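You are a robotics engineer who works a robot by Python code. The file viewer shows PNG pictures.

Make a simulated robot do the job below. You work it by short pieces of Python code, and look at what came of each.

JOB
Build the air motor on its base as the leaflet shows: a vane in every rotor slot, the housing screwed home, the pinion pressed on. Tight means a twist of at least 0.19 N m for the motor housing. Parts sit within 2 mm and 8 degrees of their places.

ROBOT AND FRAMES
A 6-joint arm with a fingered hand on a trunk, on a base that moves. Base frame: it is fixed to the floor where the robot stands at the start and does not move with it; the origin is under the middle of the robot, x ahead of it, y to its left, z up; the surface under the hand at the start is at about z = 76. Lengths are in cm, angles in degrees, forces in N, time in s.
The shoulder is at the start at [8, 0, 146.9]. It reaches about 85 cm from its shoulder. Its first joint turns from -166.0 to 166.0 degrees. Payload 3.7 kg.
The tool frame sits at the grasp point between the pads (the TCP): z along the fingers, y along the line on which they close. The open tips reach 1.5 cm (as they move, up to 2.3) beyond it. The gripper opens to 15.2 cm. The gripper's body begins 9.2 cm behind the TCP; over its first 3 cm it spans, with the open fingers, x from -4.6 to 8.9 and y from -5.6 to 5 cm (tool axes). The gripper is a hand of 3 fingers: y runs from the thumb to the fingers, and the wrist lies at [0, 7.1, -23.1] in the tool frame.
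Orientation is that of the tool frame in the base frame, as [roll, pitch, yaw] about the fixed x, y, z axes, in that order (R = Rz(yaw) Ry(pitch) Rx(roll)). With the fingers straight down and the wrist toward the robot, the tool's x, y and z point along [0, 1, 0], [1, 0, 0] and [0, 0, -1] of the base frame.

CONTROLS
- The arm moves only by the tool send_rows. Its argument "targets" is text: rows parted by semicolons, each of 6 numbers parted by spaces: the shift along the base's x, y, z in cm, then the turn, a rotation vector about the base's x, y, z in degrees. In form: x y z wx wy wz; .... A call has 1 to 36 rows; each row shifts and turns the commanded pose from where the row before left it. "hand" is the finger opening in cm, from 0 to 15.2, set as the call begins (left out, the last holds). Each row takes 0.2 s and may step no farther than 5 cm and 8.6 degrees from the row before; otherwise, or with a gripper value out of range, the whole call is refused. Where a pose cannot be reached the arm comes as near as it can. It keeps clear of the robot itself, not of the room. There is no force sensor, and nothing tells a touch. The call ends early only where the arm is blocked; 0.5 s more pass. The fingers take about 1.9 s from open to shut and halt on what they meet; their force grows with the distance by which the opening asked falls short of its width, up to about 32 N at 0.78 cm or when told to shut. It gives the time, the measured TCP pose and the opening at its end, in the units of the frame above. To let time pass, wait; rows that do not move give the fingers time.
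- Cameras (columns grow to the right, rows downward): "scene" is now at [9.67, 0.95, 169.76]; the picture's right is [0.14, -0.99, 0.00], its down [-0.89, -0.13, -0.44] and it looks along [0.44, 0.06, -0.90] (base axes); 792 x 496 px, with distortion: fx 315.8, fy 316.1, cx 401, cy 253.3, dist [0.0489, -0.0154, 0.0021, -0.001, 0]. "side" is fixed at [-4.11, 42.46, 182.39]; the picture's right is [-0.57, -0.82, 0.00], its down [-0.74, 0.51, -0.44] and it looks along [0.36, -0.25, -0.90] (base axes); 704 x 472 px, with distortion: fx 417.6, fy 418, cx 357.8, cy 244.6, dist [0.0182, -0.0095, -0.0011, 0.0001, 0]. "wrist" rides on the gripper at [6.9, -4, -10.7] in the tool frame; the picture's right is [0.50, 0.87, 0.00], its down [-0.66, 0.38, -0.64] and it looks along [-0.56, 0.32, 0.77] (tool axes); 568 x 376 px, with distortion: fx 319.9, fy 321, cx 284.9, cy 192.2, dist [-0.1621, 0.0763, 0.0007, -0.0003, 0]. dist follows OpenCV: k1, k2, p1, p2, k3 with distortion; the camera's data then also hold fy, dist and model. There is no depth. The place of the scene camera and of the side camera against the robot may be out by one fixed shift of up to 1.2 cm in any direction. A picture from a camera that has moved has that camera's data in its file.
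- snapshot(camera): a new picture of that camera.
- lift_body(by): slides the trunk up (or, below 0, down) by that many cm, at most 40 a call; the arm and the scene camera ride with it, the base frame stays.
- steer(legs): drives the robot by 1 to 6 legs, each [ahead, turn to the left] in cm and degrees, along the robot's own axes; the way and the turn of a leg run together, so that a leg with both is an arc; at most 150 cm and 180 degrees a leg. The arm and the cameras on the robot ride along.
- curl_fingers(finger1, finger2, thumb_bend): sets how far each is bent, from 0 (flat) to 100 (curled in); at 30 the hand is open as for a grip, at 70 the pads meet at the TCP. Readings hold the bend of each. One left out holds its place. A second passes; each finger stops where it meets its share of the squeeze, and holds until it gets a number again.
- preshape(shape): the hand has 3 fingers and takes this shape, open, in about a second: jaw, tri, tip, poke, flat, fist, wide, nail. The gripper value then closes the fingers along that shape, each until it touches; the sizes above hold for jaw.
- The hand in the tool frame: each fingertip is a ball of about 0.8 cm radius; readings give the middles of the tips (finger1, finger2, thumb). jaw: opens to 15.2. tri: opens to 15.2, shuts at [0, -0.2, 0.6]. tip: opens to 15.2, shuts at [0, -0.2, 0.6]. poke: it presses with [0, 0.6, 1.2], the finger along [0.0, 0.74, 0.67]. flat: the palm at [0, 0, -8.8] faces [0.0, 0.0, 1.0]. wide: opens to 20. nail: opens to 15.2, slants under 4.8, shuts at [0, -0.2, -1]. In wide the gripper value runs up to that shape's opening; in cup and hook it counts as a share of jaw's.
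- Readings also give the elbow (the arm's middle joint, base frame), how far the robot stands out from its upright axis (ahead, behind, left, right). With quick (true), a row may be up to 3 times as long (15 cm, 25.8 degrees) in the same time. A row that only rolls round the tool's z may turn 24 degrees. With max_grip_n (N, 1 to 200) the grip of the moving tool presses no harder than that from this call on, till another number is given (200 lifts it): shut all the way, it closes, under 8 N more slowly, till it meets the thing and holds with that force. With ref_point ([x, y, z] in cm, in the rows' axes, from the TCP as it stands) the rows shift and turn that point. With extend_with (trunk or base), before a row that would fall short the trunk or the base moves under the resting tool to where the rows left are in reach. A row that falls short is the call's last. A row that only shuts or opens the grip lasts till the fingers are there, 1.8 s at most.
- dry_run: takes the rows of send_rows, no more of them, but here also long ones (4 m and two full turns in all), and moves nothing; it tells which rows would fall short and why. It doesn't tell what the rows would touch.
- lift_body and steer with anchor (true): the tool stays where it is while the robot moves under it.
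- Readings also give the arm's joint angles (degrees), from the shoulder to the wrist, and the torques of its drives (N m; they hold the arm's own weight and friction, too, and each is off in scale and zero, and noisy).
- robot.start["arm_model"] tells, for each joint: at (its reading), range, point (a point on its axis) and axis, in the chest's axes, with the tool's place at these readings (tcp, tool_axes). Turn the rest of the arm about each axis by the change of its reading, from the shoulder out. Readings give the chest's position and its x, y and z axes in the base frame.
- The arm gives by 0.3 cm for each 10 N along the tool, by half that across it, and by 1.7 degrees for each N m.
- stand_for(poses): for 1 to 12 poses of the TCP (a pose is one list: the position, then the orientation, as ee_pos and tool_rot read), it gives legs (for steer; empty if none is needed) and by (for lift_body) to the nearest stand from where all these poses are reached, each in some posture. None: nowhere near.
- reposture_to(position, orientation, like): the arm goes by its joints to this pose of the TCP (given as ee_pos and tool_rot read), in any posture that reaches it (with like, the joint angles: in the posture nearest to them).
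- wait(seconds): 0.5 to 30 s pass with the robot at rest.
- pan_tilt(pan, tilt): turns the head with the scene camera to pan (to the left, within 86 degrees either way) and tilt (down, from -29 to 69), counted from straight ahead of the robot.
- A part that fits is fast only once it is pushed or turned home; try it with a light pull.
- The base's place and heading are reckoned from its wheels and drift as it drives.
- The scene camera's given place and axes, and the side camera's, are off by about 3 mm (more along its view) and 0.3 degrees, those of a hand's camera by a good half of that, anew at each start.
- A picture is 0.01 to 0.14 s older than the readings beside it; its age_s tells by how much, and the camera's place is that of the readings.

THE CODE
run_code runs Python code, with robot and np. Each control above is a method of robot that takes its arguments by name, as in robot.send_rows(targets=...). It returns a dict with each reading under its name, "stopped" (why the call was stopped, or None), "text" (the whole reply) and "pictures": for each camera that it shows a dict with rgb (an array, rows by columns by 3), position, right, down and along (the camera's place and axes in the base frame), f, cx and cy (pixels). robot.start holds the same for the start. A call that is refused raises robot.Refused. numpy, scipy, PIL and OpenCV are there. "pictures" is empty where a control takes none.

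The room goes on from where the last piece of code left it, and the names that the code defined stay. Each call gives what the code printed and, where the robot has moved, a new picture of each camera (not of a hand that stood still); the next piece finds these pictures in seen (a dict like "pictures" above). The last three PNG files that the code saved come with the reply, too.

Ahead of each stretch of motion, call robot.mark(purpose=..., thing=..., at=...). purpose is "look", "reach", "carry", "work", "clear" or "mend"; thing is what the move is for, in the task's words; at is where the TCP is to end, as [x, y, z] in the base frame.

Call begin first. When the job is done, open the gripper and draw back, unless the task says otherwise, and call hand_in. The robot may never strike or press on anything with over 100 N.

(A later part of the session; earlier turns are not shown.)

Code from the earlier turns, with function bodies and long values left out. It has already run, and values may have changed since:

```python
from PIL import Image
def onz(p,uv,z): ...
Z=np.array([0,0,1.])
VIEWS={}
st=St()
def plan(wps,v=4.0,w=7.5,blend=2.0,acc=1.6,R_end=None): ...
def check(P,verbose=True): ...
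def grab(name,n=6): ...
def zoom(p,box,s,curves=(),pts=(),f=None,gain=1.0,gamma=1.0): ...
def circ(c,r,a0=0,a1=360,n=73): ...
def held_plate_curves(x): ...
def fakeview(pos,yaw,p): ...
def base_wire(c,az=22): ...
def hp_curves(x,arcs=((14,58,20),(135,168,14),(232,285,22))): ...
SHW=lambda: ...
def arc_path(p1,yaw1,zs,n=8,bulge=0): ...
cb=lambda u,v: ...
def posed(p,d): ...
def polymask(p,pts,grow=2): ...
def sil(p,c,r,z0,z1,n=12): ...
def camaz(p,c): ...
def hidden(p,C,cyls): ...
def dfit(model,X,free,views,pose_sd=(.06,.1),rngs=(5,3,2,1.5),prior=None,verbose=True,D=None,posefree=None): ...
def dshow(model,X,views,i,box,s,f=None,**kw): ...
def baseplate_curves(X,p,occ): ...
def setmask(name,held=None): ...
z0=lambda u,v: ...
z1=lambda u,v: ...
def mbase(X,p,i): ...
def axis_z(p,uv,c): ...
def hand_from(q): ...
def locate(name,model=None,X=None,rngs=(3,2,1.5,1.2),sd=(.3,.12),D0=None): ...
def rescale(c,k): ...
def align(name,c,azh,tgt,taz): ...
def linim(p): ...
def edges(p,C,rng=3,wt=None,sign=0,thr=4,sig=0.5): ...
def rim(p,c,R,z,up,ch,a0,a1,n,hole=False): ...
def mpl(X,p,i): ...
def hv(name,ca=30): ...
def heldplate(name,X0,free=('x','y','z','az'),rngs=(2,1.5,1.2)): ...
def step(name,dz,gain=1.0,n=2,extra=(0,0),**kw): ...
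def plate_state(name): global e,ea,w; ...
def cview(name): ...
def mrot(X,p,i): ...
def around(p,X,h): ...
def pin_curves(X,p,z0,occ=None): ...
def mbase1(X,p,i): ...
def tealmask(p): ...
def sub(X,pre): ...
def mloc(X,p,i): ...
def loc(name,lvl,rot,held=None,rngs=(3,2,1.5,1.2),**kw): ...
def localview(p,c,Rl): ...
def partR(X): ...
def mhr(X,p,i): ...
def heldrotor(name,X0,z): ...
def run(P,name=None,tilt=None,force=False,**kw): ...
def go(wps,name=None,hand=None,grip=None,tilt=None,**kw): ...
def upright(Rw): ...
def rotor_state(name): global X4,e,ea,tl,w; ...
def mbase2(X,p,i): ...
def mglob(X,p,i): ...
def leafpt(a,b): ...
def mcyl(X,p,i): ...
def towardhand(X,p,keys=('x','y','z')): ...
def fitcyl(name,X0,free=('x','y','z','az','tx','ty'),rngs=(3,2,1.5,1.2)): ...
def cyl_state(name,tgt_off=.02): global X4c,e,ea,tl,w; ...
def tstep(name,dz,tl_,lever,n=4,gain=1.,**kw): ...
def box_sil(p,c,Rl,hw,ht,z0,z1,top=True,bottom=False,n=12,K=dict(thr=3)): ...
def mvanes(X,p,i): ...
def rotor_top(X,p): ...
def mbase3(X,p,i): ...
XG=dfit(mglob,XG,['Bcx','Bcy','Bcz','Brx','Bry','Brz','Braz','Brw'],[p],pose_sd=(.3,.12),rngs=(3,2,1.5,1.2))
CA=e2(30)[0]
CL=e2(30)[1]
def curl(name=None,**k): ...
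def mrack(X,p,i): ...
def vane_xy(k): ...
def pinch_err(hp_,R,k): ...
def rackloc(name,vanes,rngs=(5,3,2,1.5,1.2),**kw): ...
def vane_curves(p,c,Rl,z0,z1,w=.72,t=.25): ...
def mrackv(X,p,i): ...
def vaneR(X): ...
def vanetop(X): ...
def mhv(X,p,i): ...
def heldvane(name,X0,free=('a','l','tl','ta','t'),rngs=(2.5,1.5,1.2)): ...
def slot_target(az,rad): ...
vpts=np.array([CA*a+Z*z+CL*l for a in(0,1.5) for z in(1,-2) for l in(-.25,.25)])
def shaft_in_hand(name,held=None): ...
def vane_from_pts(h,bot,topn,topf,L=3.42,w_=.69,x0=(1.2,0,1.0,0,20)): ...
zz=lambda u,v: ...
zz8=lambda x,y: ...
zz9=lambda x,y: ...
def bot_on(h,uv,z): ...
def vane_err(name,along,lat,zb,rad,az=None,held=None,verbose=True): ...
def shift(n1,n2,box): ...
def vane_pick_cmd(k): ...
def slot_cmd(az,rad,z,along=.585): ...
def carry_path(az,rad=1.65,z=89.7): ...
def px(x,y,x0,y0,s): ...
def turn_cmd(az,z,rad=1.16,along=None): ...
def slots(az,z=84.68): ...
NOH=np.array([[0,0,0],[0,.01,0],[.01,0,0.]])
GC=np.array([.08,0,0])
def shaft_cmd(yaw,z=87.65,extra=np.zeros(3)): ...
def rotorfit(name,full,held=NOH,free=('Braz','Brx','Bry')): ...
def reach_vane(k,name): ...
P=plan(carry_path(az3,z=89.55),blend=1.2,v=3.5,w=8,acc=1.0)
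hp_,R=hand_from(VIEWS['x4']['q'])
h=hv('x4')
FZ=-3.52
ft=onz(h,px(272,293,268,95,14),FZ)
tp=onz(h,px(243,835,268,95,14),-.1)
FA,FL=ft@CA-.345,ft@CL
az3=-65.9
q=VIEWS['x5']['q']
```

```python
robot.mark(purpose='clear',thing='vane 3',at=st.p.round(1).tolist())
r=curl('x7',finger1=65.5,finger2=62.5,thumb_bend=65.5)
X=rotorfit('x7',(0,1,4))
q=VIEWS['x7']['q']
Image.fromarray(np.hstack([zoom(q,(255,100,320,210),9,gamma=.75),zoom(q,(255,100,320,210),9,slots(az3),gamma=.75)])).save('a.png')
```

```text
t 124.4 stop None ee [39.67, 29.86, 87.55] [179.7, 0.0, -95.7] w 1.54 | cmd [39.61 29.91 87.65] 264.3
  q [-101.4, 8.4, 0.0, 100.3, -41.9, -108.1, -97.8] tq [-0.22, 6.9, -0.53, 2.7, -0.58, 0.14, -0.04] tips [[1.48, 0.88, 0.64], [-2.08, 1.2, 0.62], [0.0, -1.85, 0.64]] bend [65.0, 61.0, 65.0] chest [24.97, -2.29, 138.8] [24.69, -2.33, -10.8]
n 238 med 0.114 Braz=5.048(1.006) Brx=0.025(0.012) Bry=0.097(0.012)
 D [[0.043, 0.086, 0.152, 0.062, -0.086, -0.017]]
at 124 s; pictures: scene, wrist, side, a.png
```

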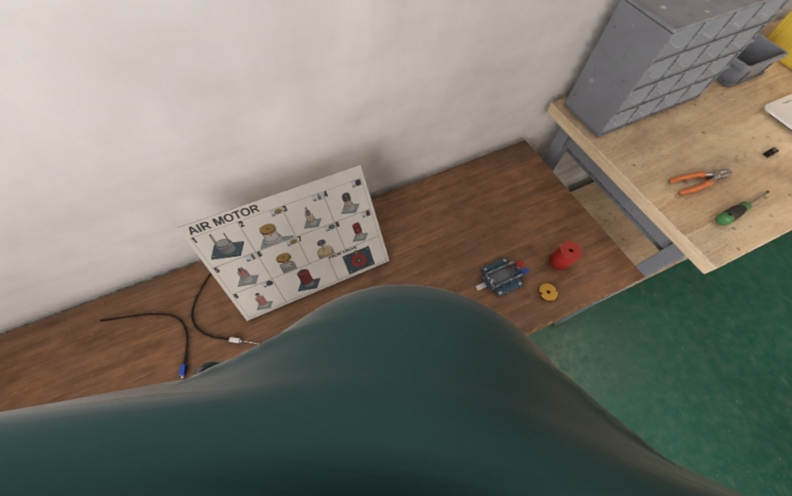

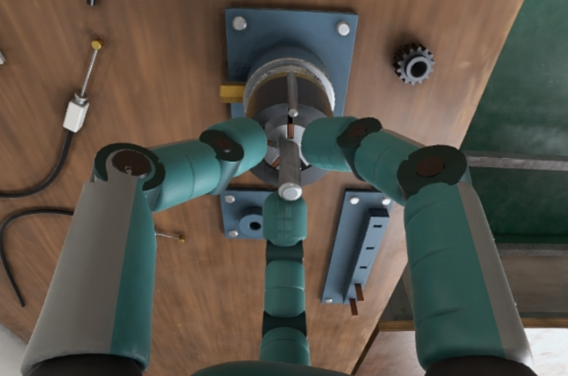

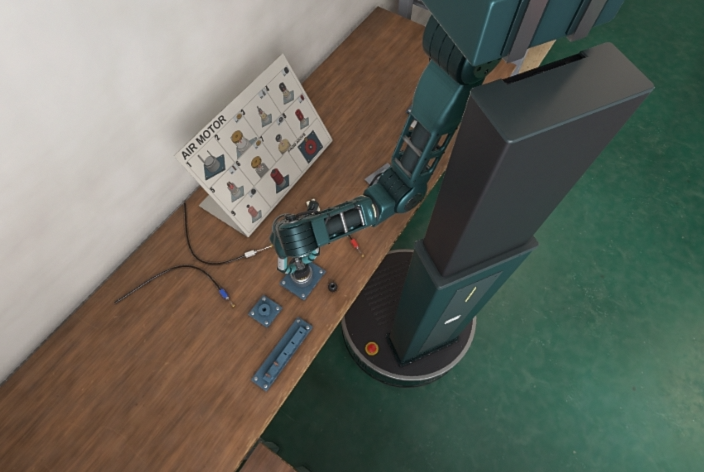

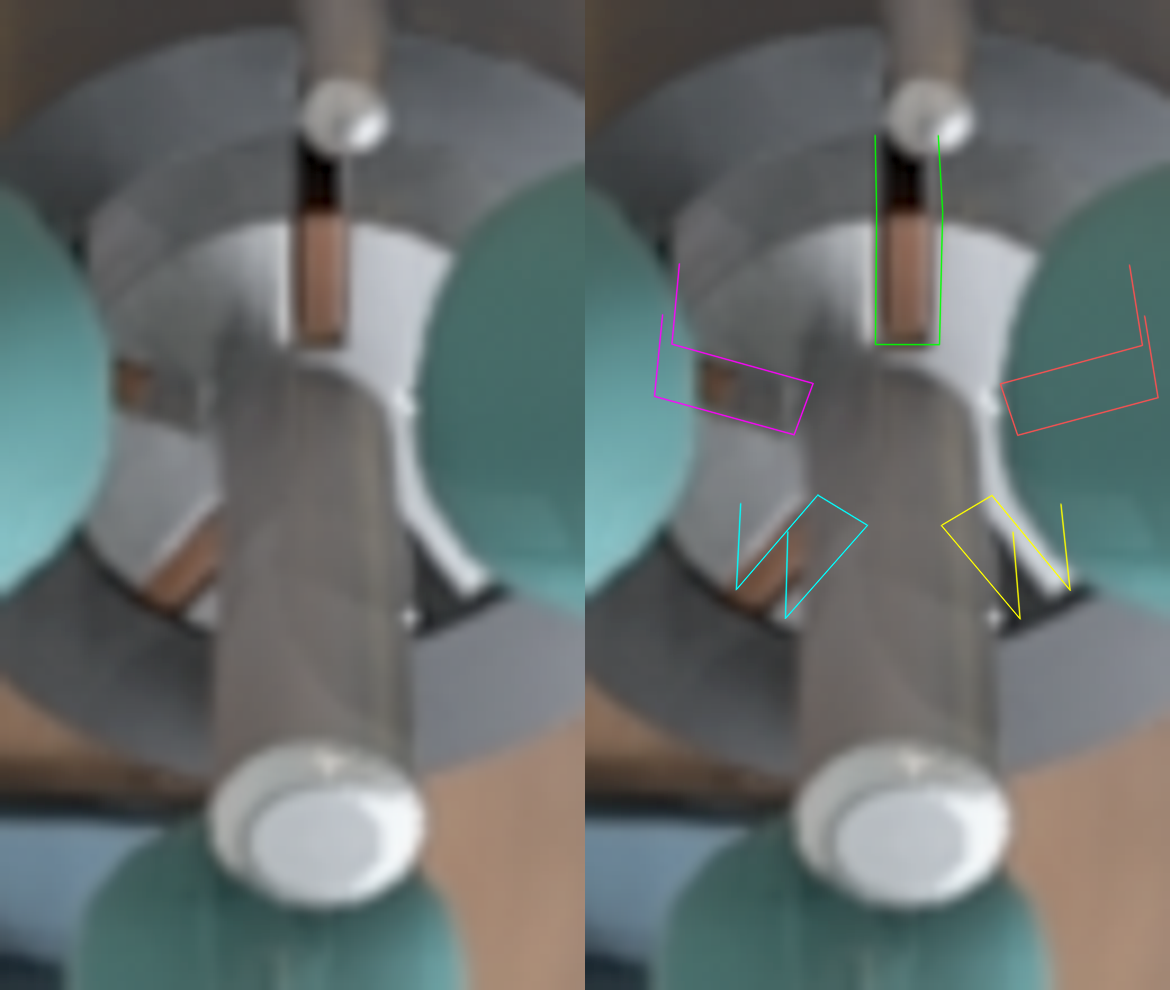

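```python
XG['Brx']=0.0;XG['Bry']=0.06
def index_rotor(pre,y0=262.,y1=337.,release=(66,50,66)):
    t=shaft_cmd(y0,extra=np.array([-.04,-.04,0]))
    robot.mark(purpose='reach',thing='rotor shaft',at=t[:3].round(1).tolist())
    s=np.r_[st.p,st.yaw];run(np.array([s+(t-s)*f for f in(.6,1)]),pre+'a')
    hp_,R,s=shaft_in_hand(pre+'a',held=NOH);print(s)
    if np.linalg.norm(s[:2]-GC[:2])>.18: return False
    curl(pre+'b',finger1=69,finger2=69,thumb_bend=69)
    print(shift('w11',pre+'b',(270,195,300,225)))
    if min(st.r['bend'])<66.5: return False
    robot.mark(purpose='work',thing='rotor (turn the next slot round)',at=shaft_cmd(y1)[:3].round(1).tolist())
    f=np.cumsum([3.5,7,8,8.3,8.3,8.3,8.3,8.3,8,5,2.5]);ys=y0+(y1-y0)*f/f[-1]
    run(np.array([shaft_cmd(y,extra=np.array([-.04,-.04,0])) for y in ys]),pre+'c')
    return True
ok=index_rotor('x8');print(ok)
if ok:
    hp_,R,s=shaft_in_hand('x8c',held=NOH);q=VIEWS['x8c']['q']
    zoom(q,(225,95,345,225),8,slots(az3+72.5)+[circ(slot_target(0,0)+Z*87.93,.5,0,360,40)],gamma=.75,f='a.png');
```

```text
rows 2 min margin 5.3 at 1 end q [-102.02    9.79    0.     98.62  -42.41 -109.72  -95.44]
t 125.3 stop None ee [39.04, 30.26, 87.57] [179.8, 0.0, -98.2] w 1.54 | cmd [39.2  30.38 87.65] 262.0
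  q [-102.1, 9.6, 0.0, 98.6, -42.1, -109.7, -95.0] tq [-0.5, 7.34, -0.54, 2.47, -0.64, 0.05, -0.01] tips [[1.48, 0.88, 0.64], [-2.08, 1.2, 0.62], [0.0, -1.85, 0.64]] bend [65.0, 62.0, 65.0] chest [24.97, -2.28, 138.8] [24.69, -2.33, -10.8]
n 220 med 0.157 
 D [[0.01, -0.035, 0.092, 0.101, -0.169, -0.015]]
 hand [38.9, 30.341, 87.617] [ -0.13   0.22 -98.11] minus cmd [-0.305, -0.04, -0.033] dyaw -0.11
 shaft top in hand: along 0.011 lat 0.031 z 0.463
[-0.01  0.03  0.46]
t 126.5 stop None ee [39.04, 30.25, 87.6] [179.8, 0.0, -98.2] w 0.36 | cmd [39.2  30.38 87.65] 262.0
  q [-102.1, 9.6, 0.0, 98.7, -42.1, -109.8, -95.1] tq [-0.31, 7.32, -0.61, 2.45, -0.47, 0.26, 0.0] tips [[0.93, 0.47, 0.75], [-1.1, 0.58, 0.73], [-0.06, -1.09, 0.6]] bend [68.0, 67.0, 69.0] chest [24.98, -2.31, 138.8] [24.69, -2.33, -10.8]
(array([-0.11,  0.26]), 0.99)
rows 11 min margin 7.3 at 0 end q [ -93.78   -1.98    0.    113.02  -10.56  -72.41 -164.58]
t 129.1 stop None ee [38.96, 30.32, 87.66] [-180.0, -0.2, -23.2] w 0.44 | cmd [39.12 30.45 87.65] 337.0
  q [-94.4, -2.2, 0.0, 113.0, -11.3, -72.3, -163.8] tq [-0.39, 5.29, -0.47, 2.92, -0.12, 0.64, -0.06] tips [[1.03, 0.61, 0.64], [-0.94, 0.58, 0.83], [0.04, -1.03, 0.38]] bend [68.0, 68.0, 68.0] chest [24.97, -2.32, 138.8] [24.69, -2.33, -10.8]
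True
n 227 med 0.112 
 D [[-0.041, -0.081, -0.133, -0.011, -0.002, -0.1]]
 hand [38.786, 30.245, 87.637] [  0.1   -0.19 -23.2 ] minus cmd [-0.334, -0.203, -0.013] dyaw -0.20
 shaft top in hand: along 0.160 lat 0.078 z 0.442
at 129 s; pictures: scene, wrist, side, a.png
```

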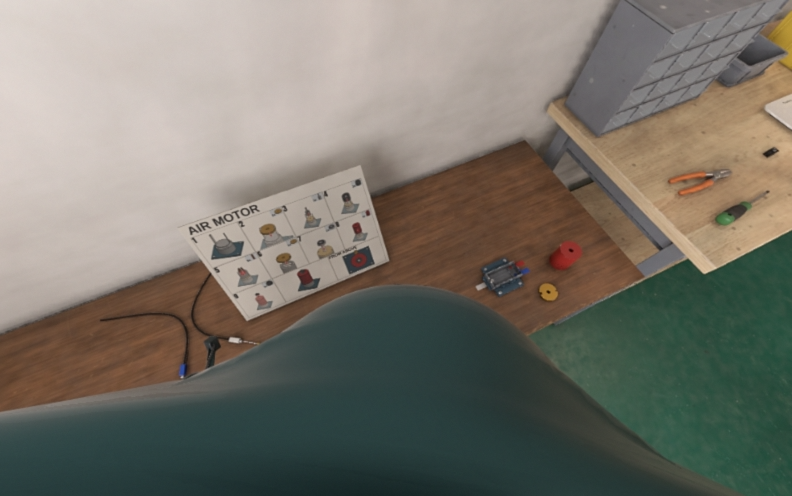

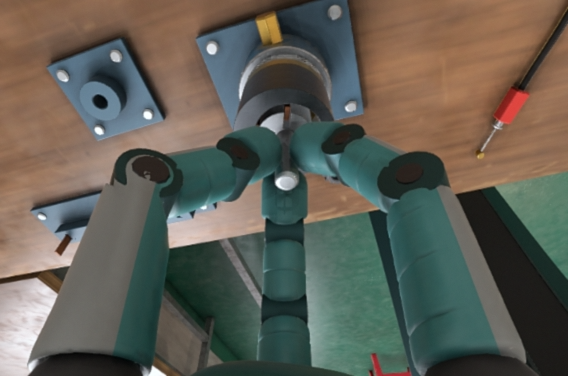

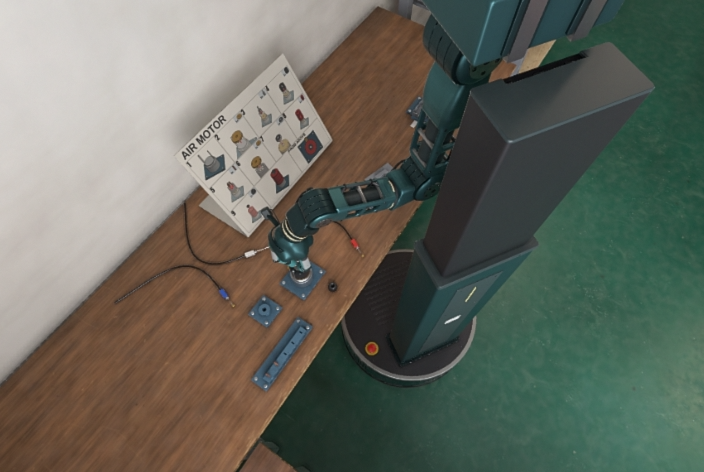

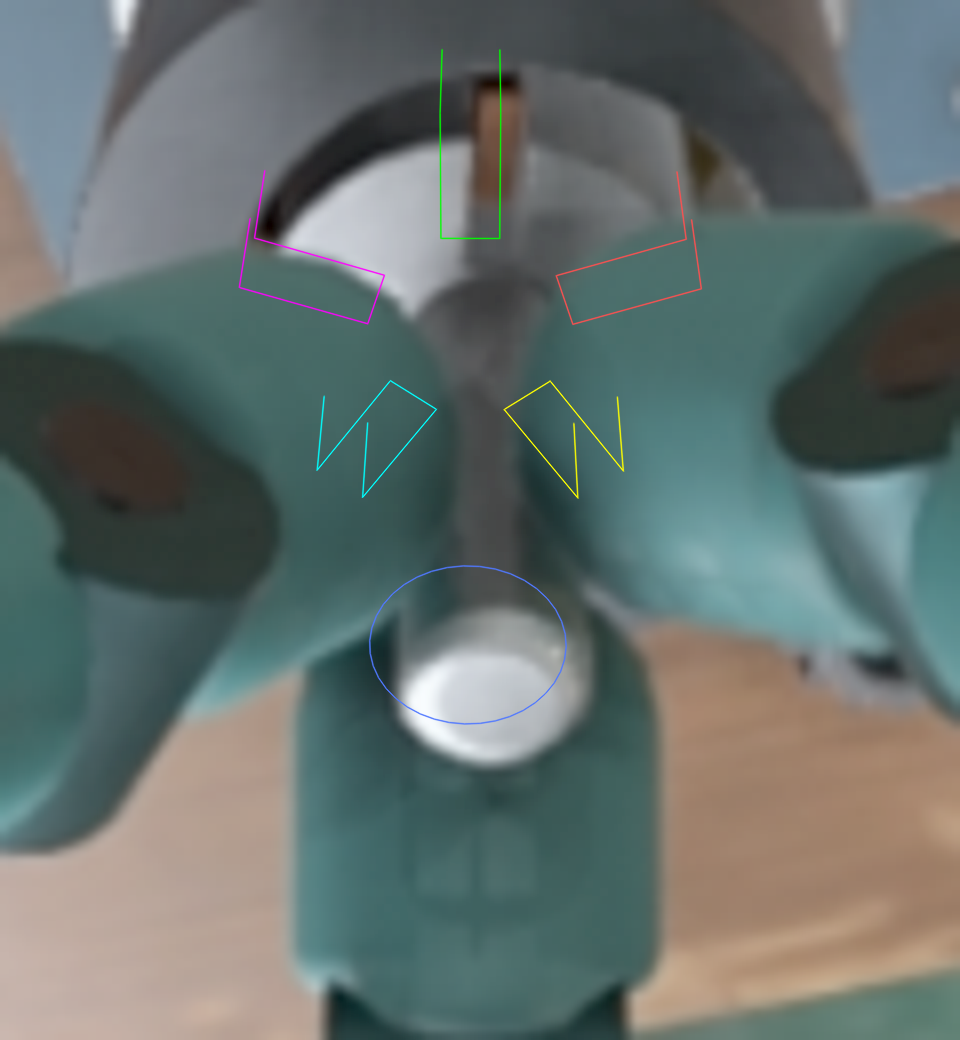

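```python
robot.mark(purpose='clear',thing='rotor shaft',at=[39.1,30.5,91])
r=curl('x9',finger1=66,finger2=50,thumb_bend=66)
XG['Braz']=az3+72
X=rotorfit('x9',())
q=VIEWS['x9']['q']
X0=dict(XG);XG.update({k:X[k] for k in('Brx','Bry')})
zoom(q,(225,95,345,225),8,slots(X['Braz'])+[circ(slot_target(0,0)+Z*87.93,.5,0,360,40)],gamma=.75,f='a.png');
```

```text
t 130.4 stop None ee [38.94, 30.36, 87.65] [-180.0, -0.4, -23.1] w 1.25 | cmd [39.12 30.45 87.65] 337.0
  q [-94.5, -2.1, 0.0, 112.9, -11.3, -72.5, -163.8] tq [-0.25, 4.87, -0.39, 3.16, -0.19, 0.78, -0.02] tips [[1.34, 0.79, 0.63], [-2.66, 1.5, 0.59], [0.01, -1.58, 0.59]] bend [66.0, 59.0, 66.0] chest [24.97, -2.3, 138.8] [24.69, -2.33, -10.8]
n 279 med 0.110 Braz=4.011(0.545) Brx=-0.082(0.010) Bry=0.030(0.010)
 D [[-0.005, -0.124, 0.013, 0.044, 0.032, -0.06]]
at 130 s; pictures: scene, wrist, side, a.png
```

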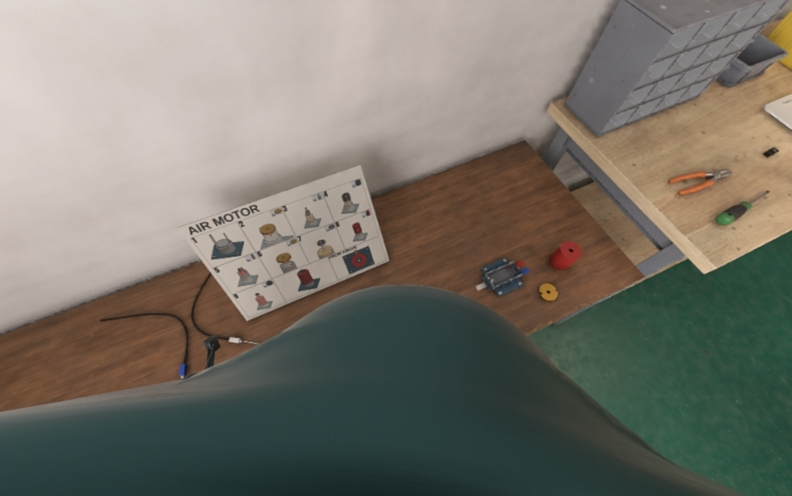

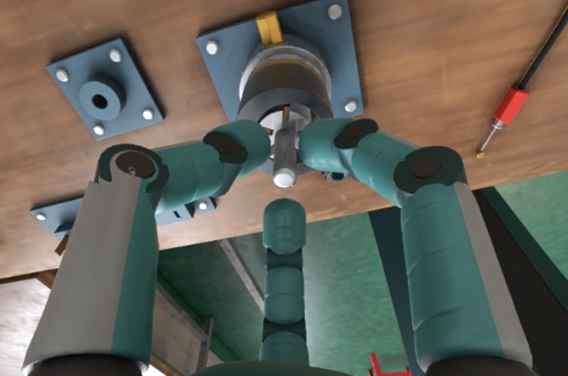

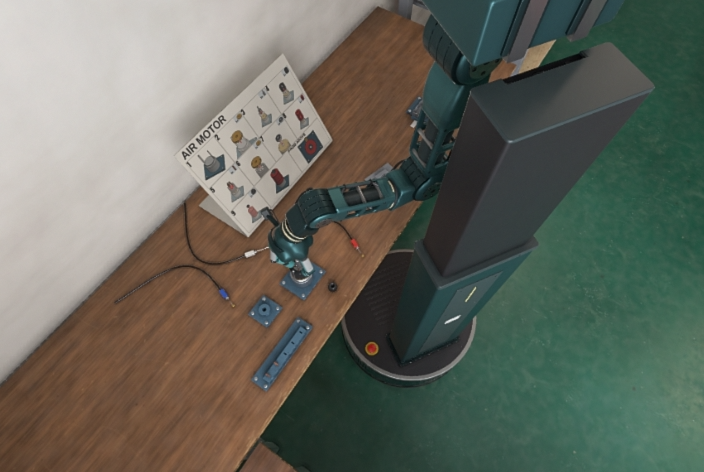

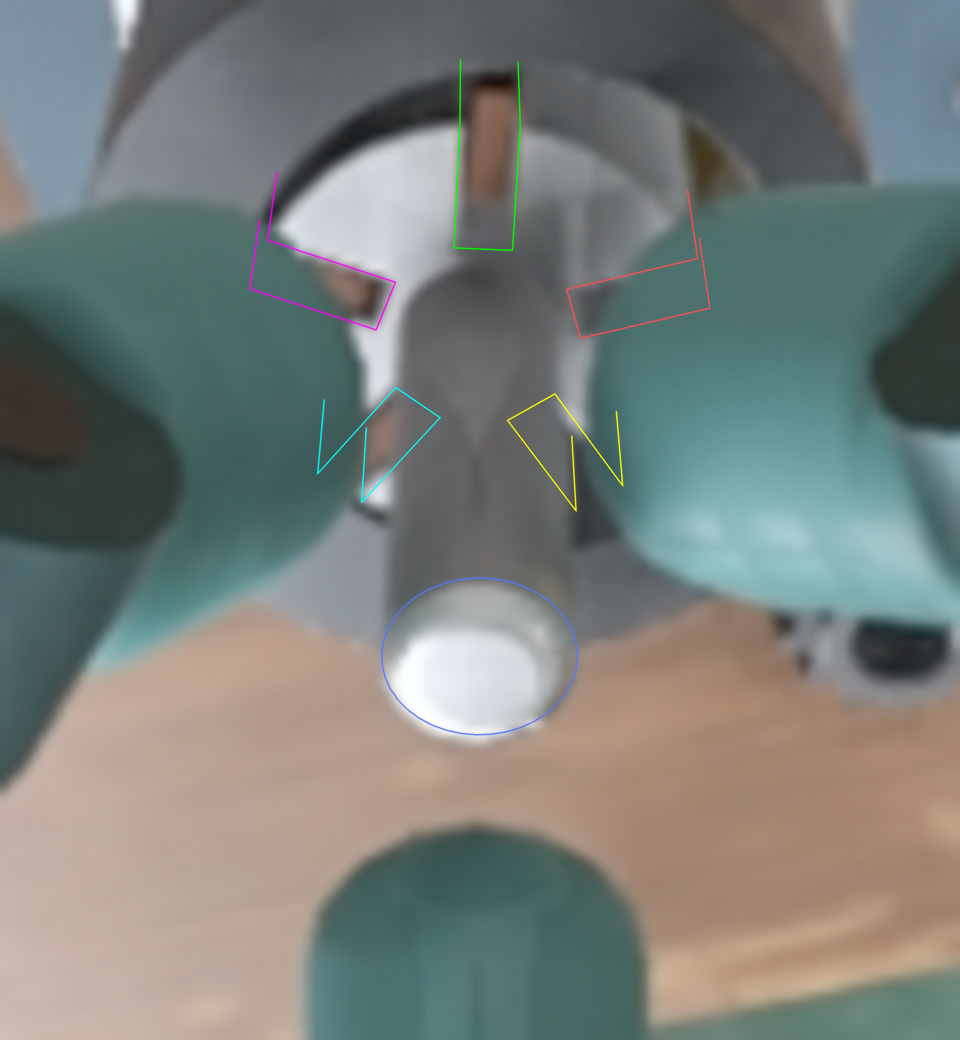

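```python
XG['Braz']=4.0;XG['Brx']=-0.06;XG['Bry']=0.035
OFFR=np.array([-0.36,-0.05,-0.17])
e,ea=reach_vane(3,'y1')
zoom(hv('y1'),(215,85,355,200),7,f='a.png',gamma=.7);
```

```text
rows 15 min margin 6.2 at 1 end q [-115.8    30.95    0.     49.12  -20.8   -44.27 -147.03]
t 133.7 stop None ee [21.95, 47.27, 80.28] [179.9, -0.2, -7.9] w 1.31 | cmd [22.12 47.39 80.32] 352.1
  q [-116.1, 31.3, 0.0, 48.4, -21.1, -44.1, -146.5] tq [-0.1, 12.11, -0.49, 3.29, -0.31, 0.73, -0.02] tips [[1.34, 0.79, 0.63], [-4.0, 2.28, 0.59], [0.01, -1.58, 0.59]] bend [66.0, 50.0, 66.0] chest [24.98, -2.29, 138.8] [24.69, -2.33, -10.8]
n 157 med 0.144 
 D [[-0.104, -0.006, -0.196, -0.129, -0.09, 0.081]]
 hand [21.804, 47.255, 80.163] [-0.34 -0.21 -7.9 ] minus cmd [-0.318, -0.134, -0.162] dyaw -0.00
 vane top in hand: along 0.555 lat 0.087 z -0.207 move [-0.04  0.08 -0.01] az err -0.10
at 134 s; pictures: scene, wrist, side, a.png
```

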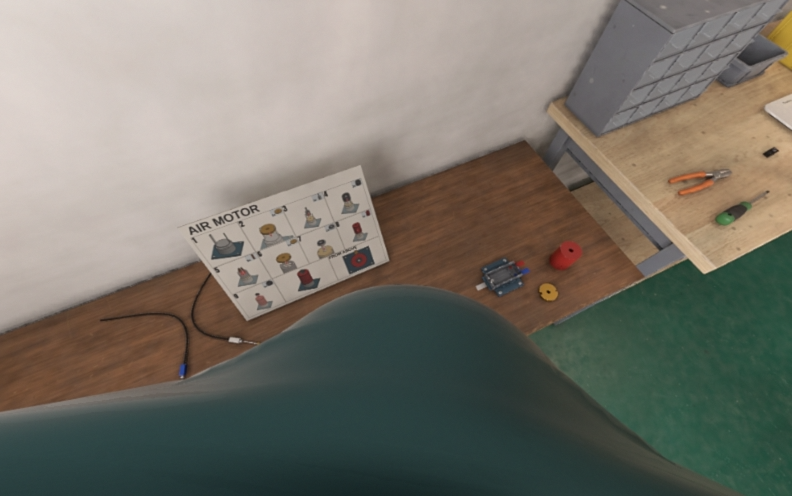

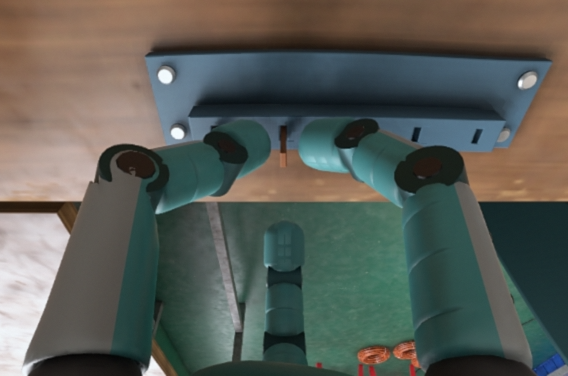

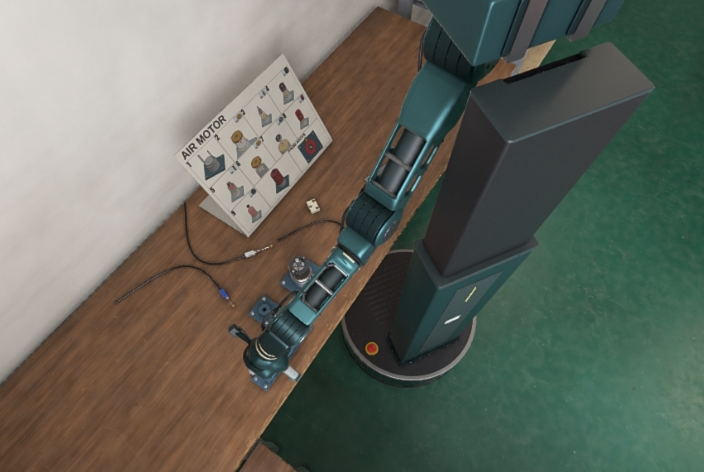

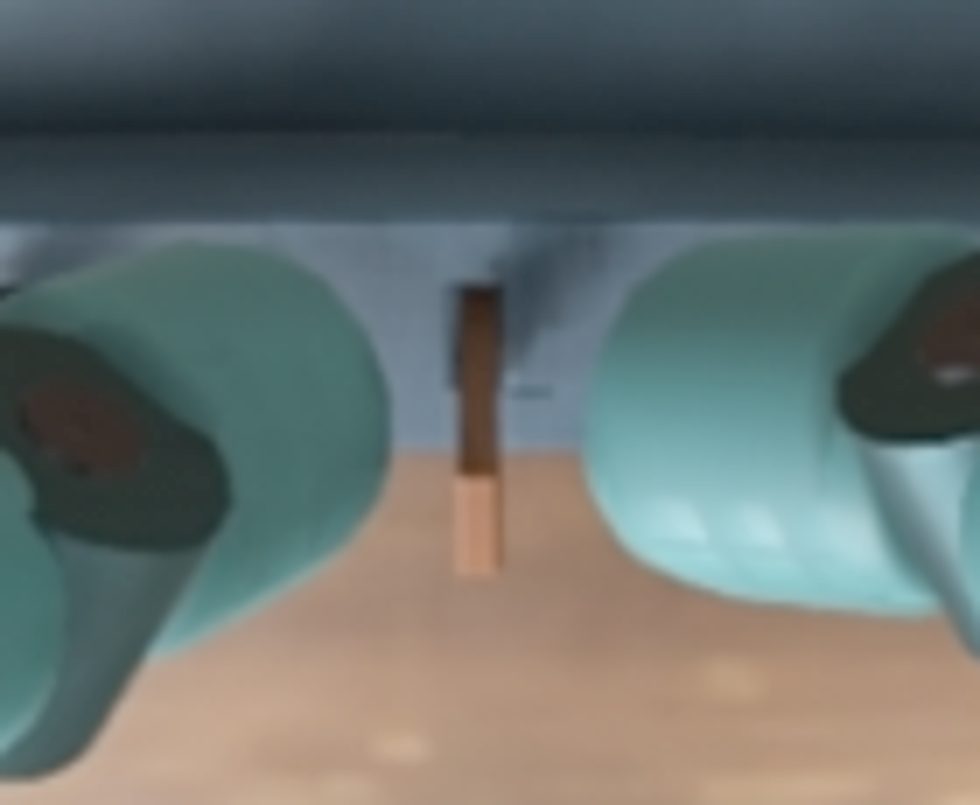

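```python
r=curl('y3',finger1=69.4,thumb_bend=69.4)
hp_,R=rackloc('y3',[4]);e,ea=pinch_err(hp_,R,3)
Image.fromarray(np.hstack([zoom(hv(n),(255,85,315,200),9,gamma=.7) for n in('x3','y3')])).save('b.png')
print('thumb',shift('w3','y3',(228,143,258,168)),'f1',shift('w3','y3',(318,133,348,153)))
```

```text
t 134.6 stop None ee [21.95, 47.3, 80.32] [180.0, -0.2, -8.0] w 0.33 | cmd [22.12 47.39 80.32] 352.1
  q [-116.0, 31.2, 0.0, 48.5, -21.1, -44.2, -146.5] tq [-0.25, 11.59, -0.48, 3.03, -0.24, 0.67, -0.03] tips [[0.9, 0.5, 0.5], [-4.0, 2.28, 0.59], [0.0, -0.97, 0.55]] bend [69.0, 50.0, 69.0] chest [24.97, -2.28, 138.8] [24.69, -2.33, -10.8]
n 144 med 0.166 
 D [[-0.063, -0.02, -0.195, -0.064, -0.038, 0.02]]
 hand [21.825, 47.287, 80.218] [-0.24 -0.11 -8.  ] minus cmd [-0.297, -0.102, -0.107] dyaw -0.10
 vane top in hand: along 0.524 lat 0.066 z -0.263 move [-0.06  0.05 -0.06] az err 0.00
thumb (array([-0.61,  0.02]), 1.0) f1 (array([ 1.4 , -0.29]), 0.99)
at 135 s; pictures: scene, wrist, side, b.png
```

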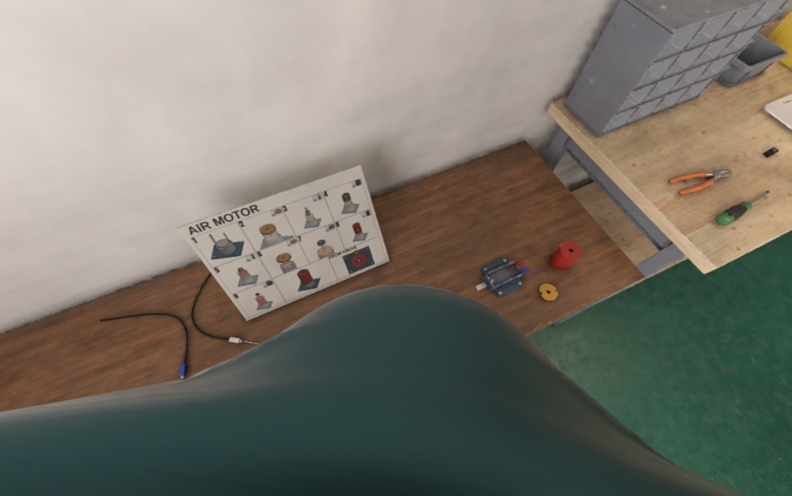

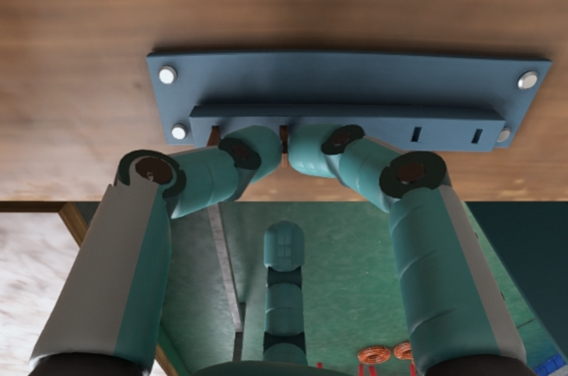

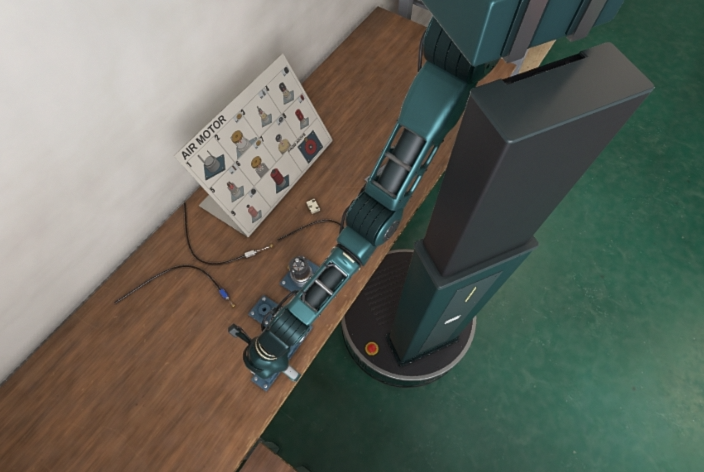

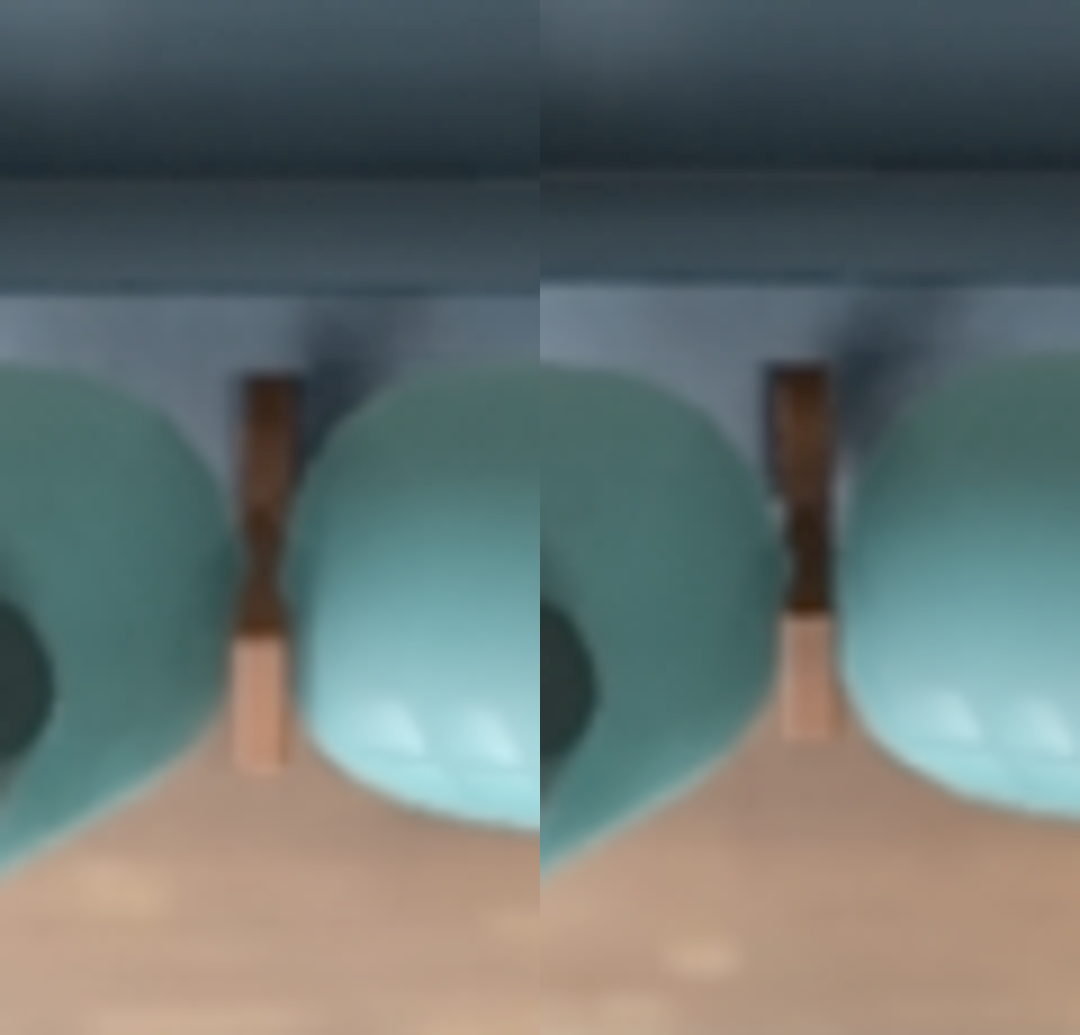

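```python
grab('y3b')
for a in('v3','w3','x3','y3'):
    print(a,'thumb',shift(a,'y3b',(228,143,258,168)),'f1',shift(a,'y3b',(318,133,348,153)),'f1 j',shift(a,'y3b',(385,160,430,195)))
Image.fromarray(np.hstack([zoom(hv(n),(270,120,300,175),12,gamma=.7) for n in('v3','w3b','y3b')])).save('b.png')
```

```text
v3 thumb (array([-0.14,  0.19]), 0.99) f1 (array([ 1.47, -0.31]), 0.99) f1 j (array([ 2.81, -1.11]), 0.96)
w3 thumb (array([-0.6,  0. ]), 1.0) f1 (array([ 1.41, -0.29]), 0.99) f1 j (array([ 2.75, -1.12]), 0.97)
x3 thumb (array([ 0.22, -0.04]), 1.0) f1 (array([ 1.98, -1.08]), 0.99) f1 j (array([ 1.87, -0.73]), 0.98)
y3 thumb (array([-0.01, -0.  ]), 1.0) f1 (array([-0., -0.]), 1.0) f1 j (array([-0.  ,  0.02]), 1.0)
at 135 s; pictures: b.png
```

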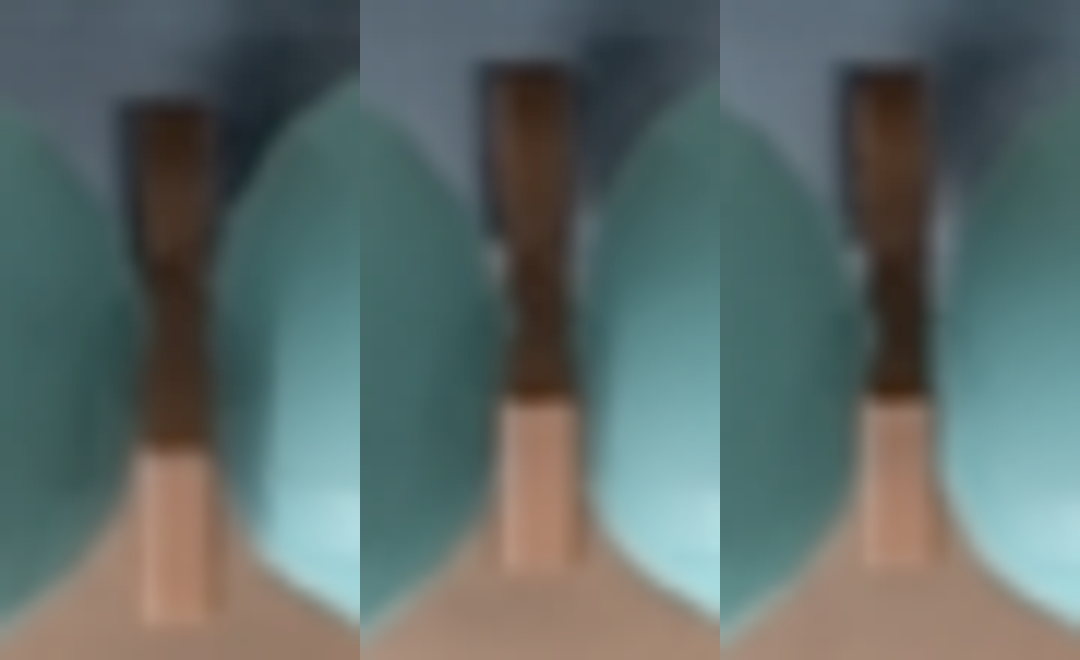

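```python
az4=XG['Braz']-72
robot.mark(purpose='carry',thing='vane 4',at=slot_cmd(az4,1.1,87.7).round(1).tolist())
r=go([(st.p[0],st.p[1],st.p[2]+.7,st.yaw)],'y3c')
def vtop(name):
    a=VIEWS[name]['rgb'].astype(float)[140:165,283:287].mean(1);L=a[:,0];g=np.diff(L);i=int(np.argmax(g));j=slice(max(0,i-1),i+2);return 140.5+np.sum(np.arange(len(g))[j]*np.clip(g[j],0,None))/np.clip(g[j],0,None).sum()
print([round(vtop(n),2) for n in('w3','w4','x3','x4','y3','y3c')])
if abs(vtop('y3c')-vtop('y3'))<1.2:
    P=plan(carry_path(az4,z=89.65),blend=1.2,v=3.5,w=8,acc=1.0)
    r=run(P,'y4')
    X=rotorfit('y4',(0,1,2),held=vpts);hp_,R=hand_from(VIEWS['y4']['q']);print(hp_-st.p)
    q=VIEWS['y4']['q']
    Image.fromarray(np.hstack([zoom(q,(268,95,302,175),14,gamma=.7),zoom(q,(268,95,302,175),14,slots(az4),gamma=.7)])).save('b.png')
```

```text
rows 1 min margin 24.0 at 0 end q [-115.81   30.36    0.     51.79  -20.09  -46.2  -148.04]
t 135.2 stop None ee [21.87, 47.43, 81.12] [180.0, -0.1, -8.0] w 0.33 | cmd [22.12 47.39 81.02] 352.1
  q [-116.2, 30.8, 0.0, 51.0, -20.5, -46.1, -147.3] tq [-0.43, 11.58, -0.44, 2.88, -0.23, 0.58, -0.05] tips [[0.9, 0.5, 0.5], [-4.0, 2.28, 0.59], [0.0, -0.97, 0.55]] bend [69.0, 50.0, 69.0] chest [24.97, -2.3, 138.8] [24.69, -2.33, -10.8]
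[np.float64(153.25), np.float64(153.15), np.float64(155.57), np.float64(154.56), np.float64(153.11), np.float64(153.23)]
rows 16 min margin 2.1 at 15 end q [-101.47    8.76    0.    104.46  -43.64 -112.89  -99.37]
t 138.8 stop None ee [39.27, 29.31, 89.61] [179.9, 0.0, -98.0] w 0.33 | cmd [39.55 29.28 89.65] 262.0
  q [-101.8, 8.7, 0.0, 104.2, -43.5, -112.8, -98.9] tq [0.05, 7.1, -0.42, 2.48, -0.48, 0.23, -0.06] tips [[0.9, 0.5, 0.5], [-4.0, 2.28, 0.59], [0.0, -0.97, 0.55]] bend [69.0, 50.0, 69.0] chest [24.98, -2.3, 138.8] [24.69, -2.33, -10.8]
n 204 med 0.111 Braz=6.174(16.561) Brx=-0.047(0.020) Bry=0.065(0.035)
 D [[-0.033, -0.024, -0.005, 0.115, -0.082, -0.076]]
[-0.28 -0.01 -0.08]
at 139 s; pictures: scene, wrist, side, b.png
```

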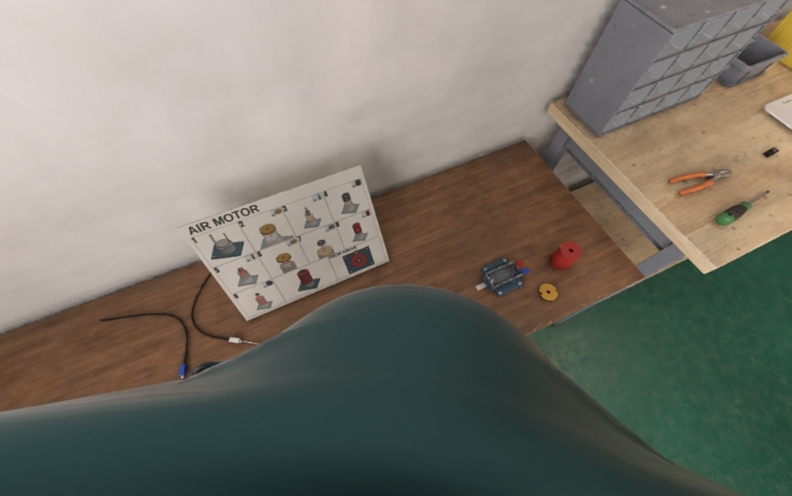

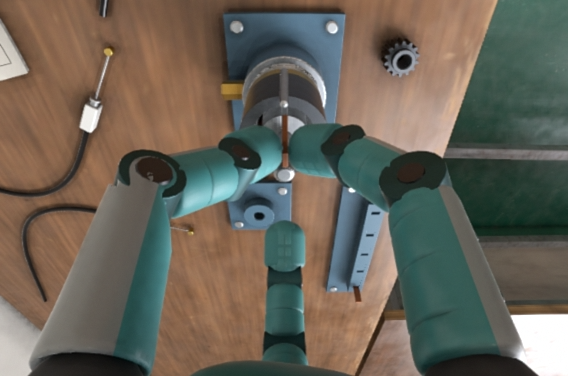

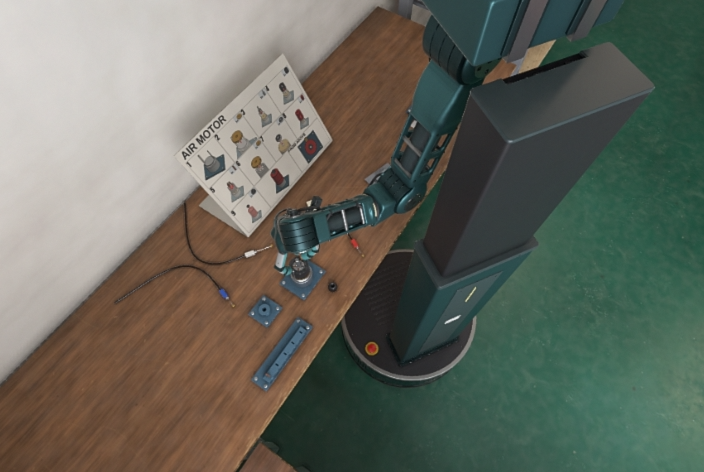

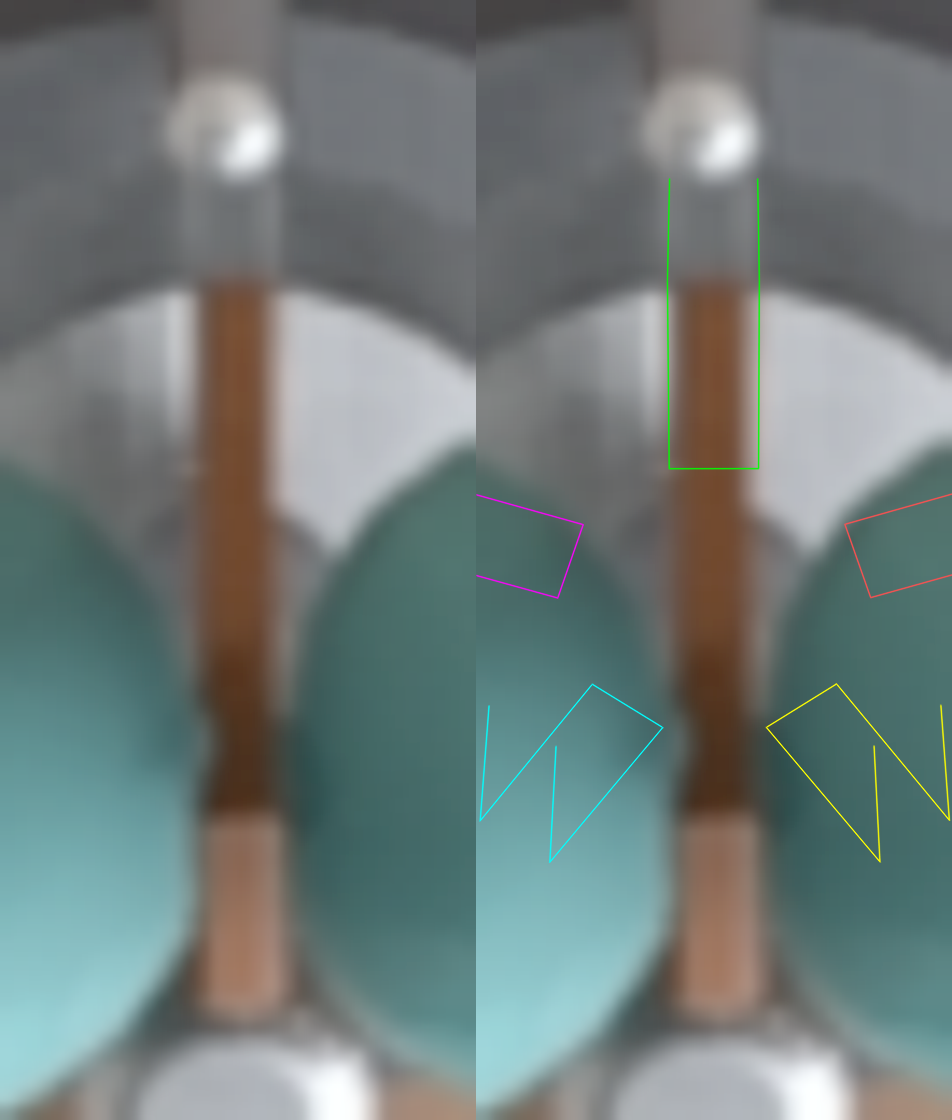

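```python
h=hv('y4');FZ=-3.64;ft=onz(h,px(237,280,268,95,14),FZ);tp=onz(h,px(243,812,268,95,14),-.22);print('foot out edge',ft@CA,ft@CL,'top',tp@CA,tp@CL)
FA,FL=ft@CA-.345,ft@CL
az4=-67.4;XG['Braz']=az4+72
e,ea=vane_err('y4',FA,FL,FZ,1.10,az=az4)
r=step('y5',-1.08,n=3)
e,ea=vane_err('y5',FA,FL,FZ,1.10,az=az4)
q=VIEWS['y5']['q']
Image.fromarray(np.hstack([zoom(q,(268,95,302,175),14,gamma=.7),zoom(q,(268,95,302,175),14,slots(az4),gamma=.7)])).save('b.png')
```

```text
foot out edge 0.9227536022523299 0.021085418647147754 top 0.925562307575071 0.0002294536710854955
n 206 med 0.127 
 D [[-0.031, -0.03, -0.016, 0.132, -0.075, -0.077]]
 hand [39.272, 29.268, 89.566] [ -0.08   0.13 -98.08] minus cmd [-0.28, -0.011, -0.084] dyaw -0.08
 foot z 85.924  err radial -0.588 lateral 0.020 az 0.68
rows 3 min margin 2.9 at 0 end q [-101.84    9.08    0.    101.62  -42.92 -110.85  -97.73]
t 139.7 stop None ee [39.16, 29.75, 88.51] [179.9, 0.0, -97.6] w 0.33 | cmd [39.34 29.83 88.57] 262.7
  q [-102.1, 9.0, 0.0, 101.4, -42.8, -111.0, -97.3] tq [-0.31, 6.43, -0.49, 2.74, -0.51, 0.23, -0.01] tips [[0.9, 0.5, 0.5], [-4.0, 2.28, 0.59], [0.0, -0.97, 0.55]] bend [69.0, 50.0, 69.0] chest [24.98, -2.3, 138.8] [24.69, -2.33, -10.8]
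n 206 med 0.145 
 D [[-0.074, -0.003, -0.073, 0.196, -0.053, -0.11]]
 hand [39.072, 29.793, 88.538] [ -0.1    0.11 -97.52] minus cmd [-0.273, -0.037, -0.032] dyaw -0.21
 foot z 84.896  err radial -0.028 lateral -0.000 az 0.12
at 140 s; pictures: scene, wrist, side, b.png
```

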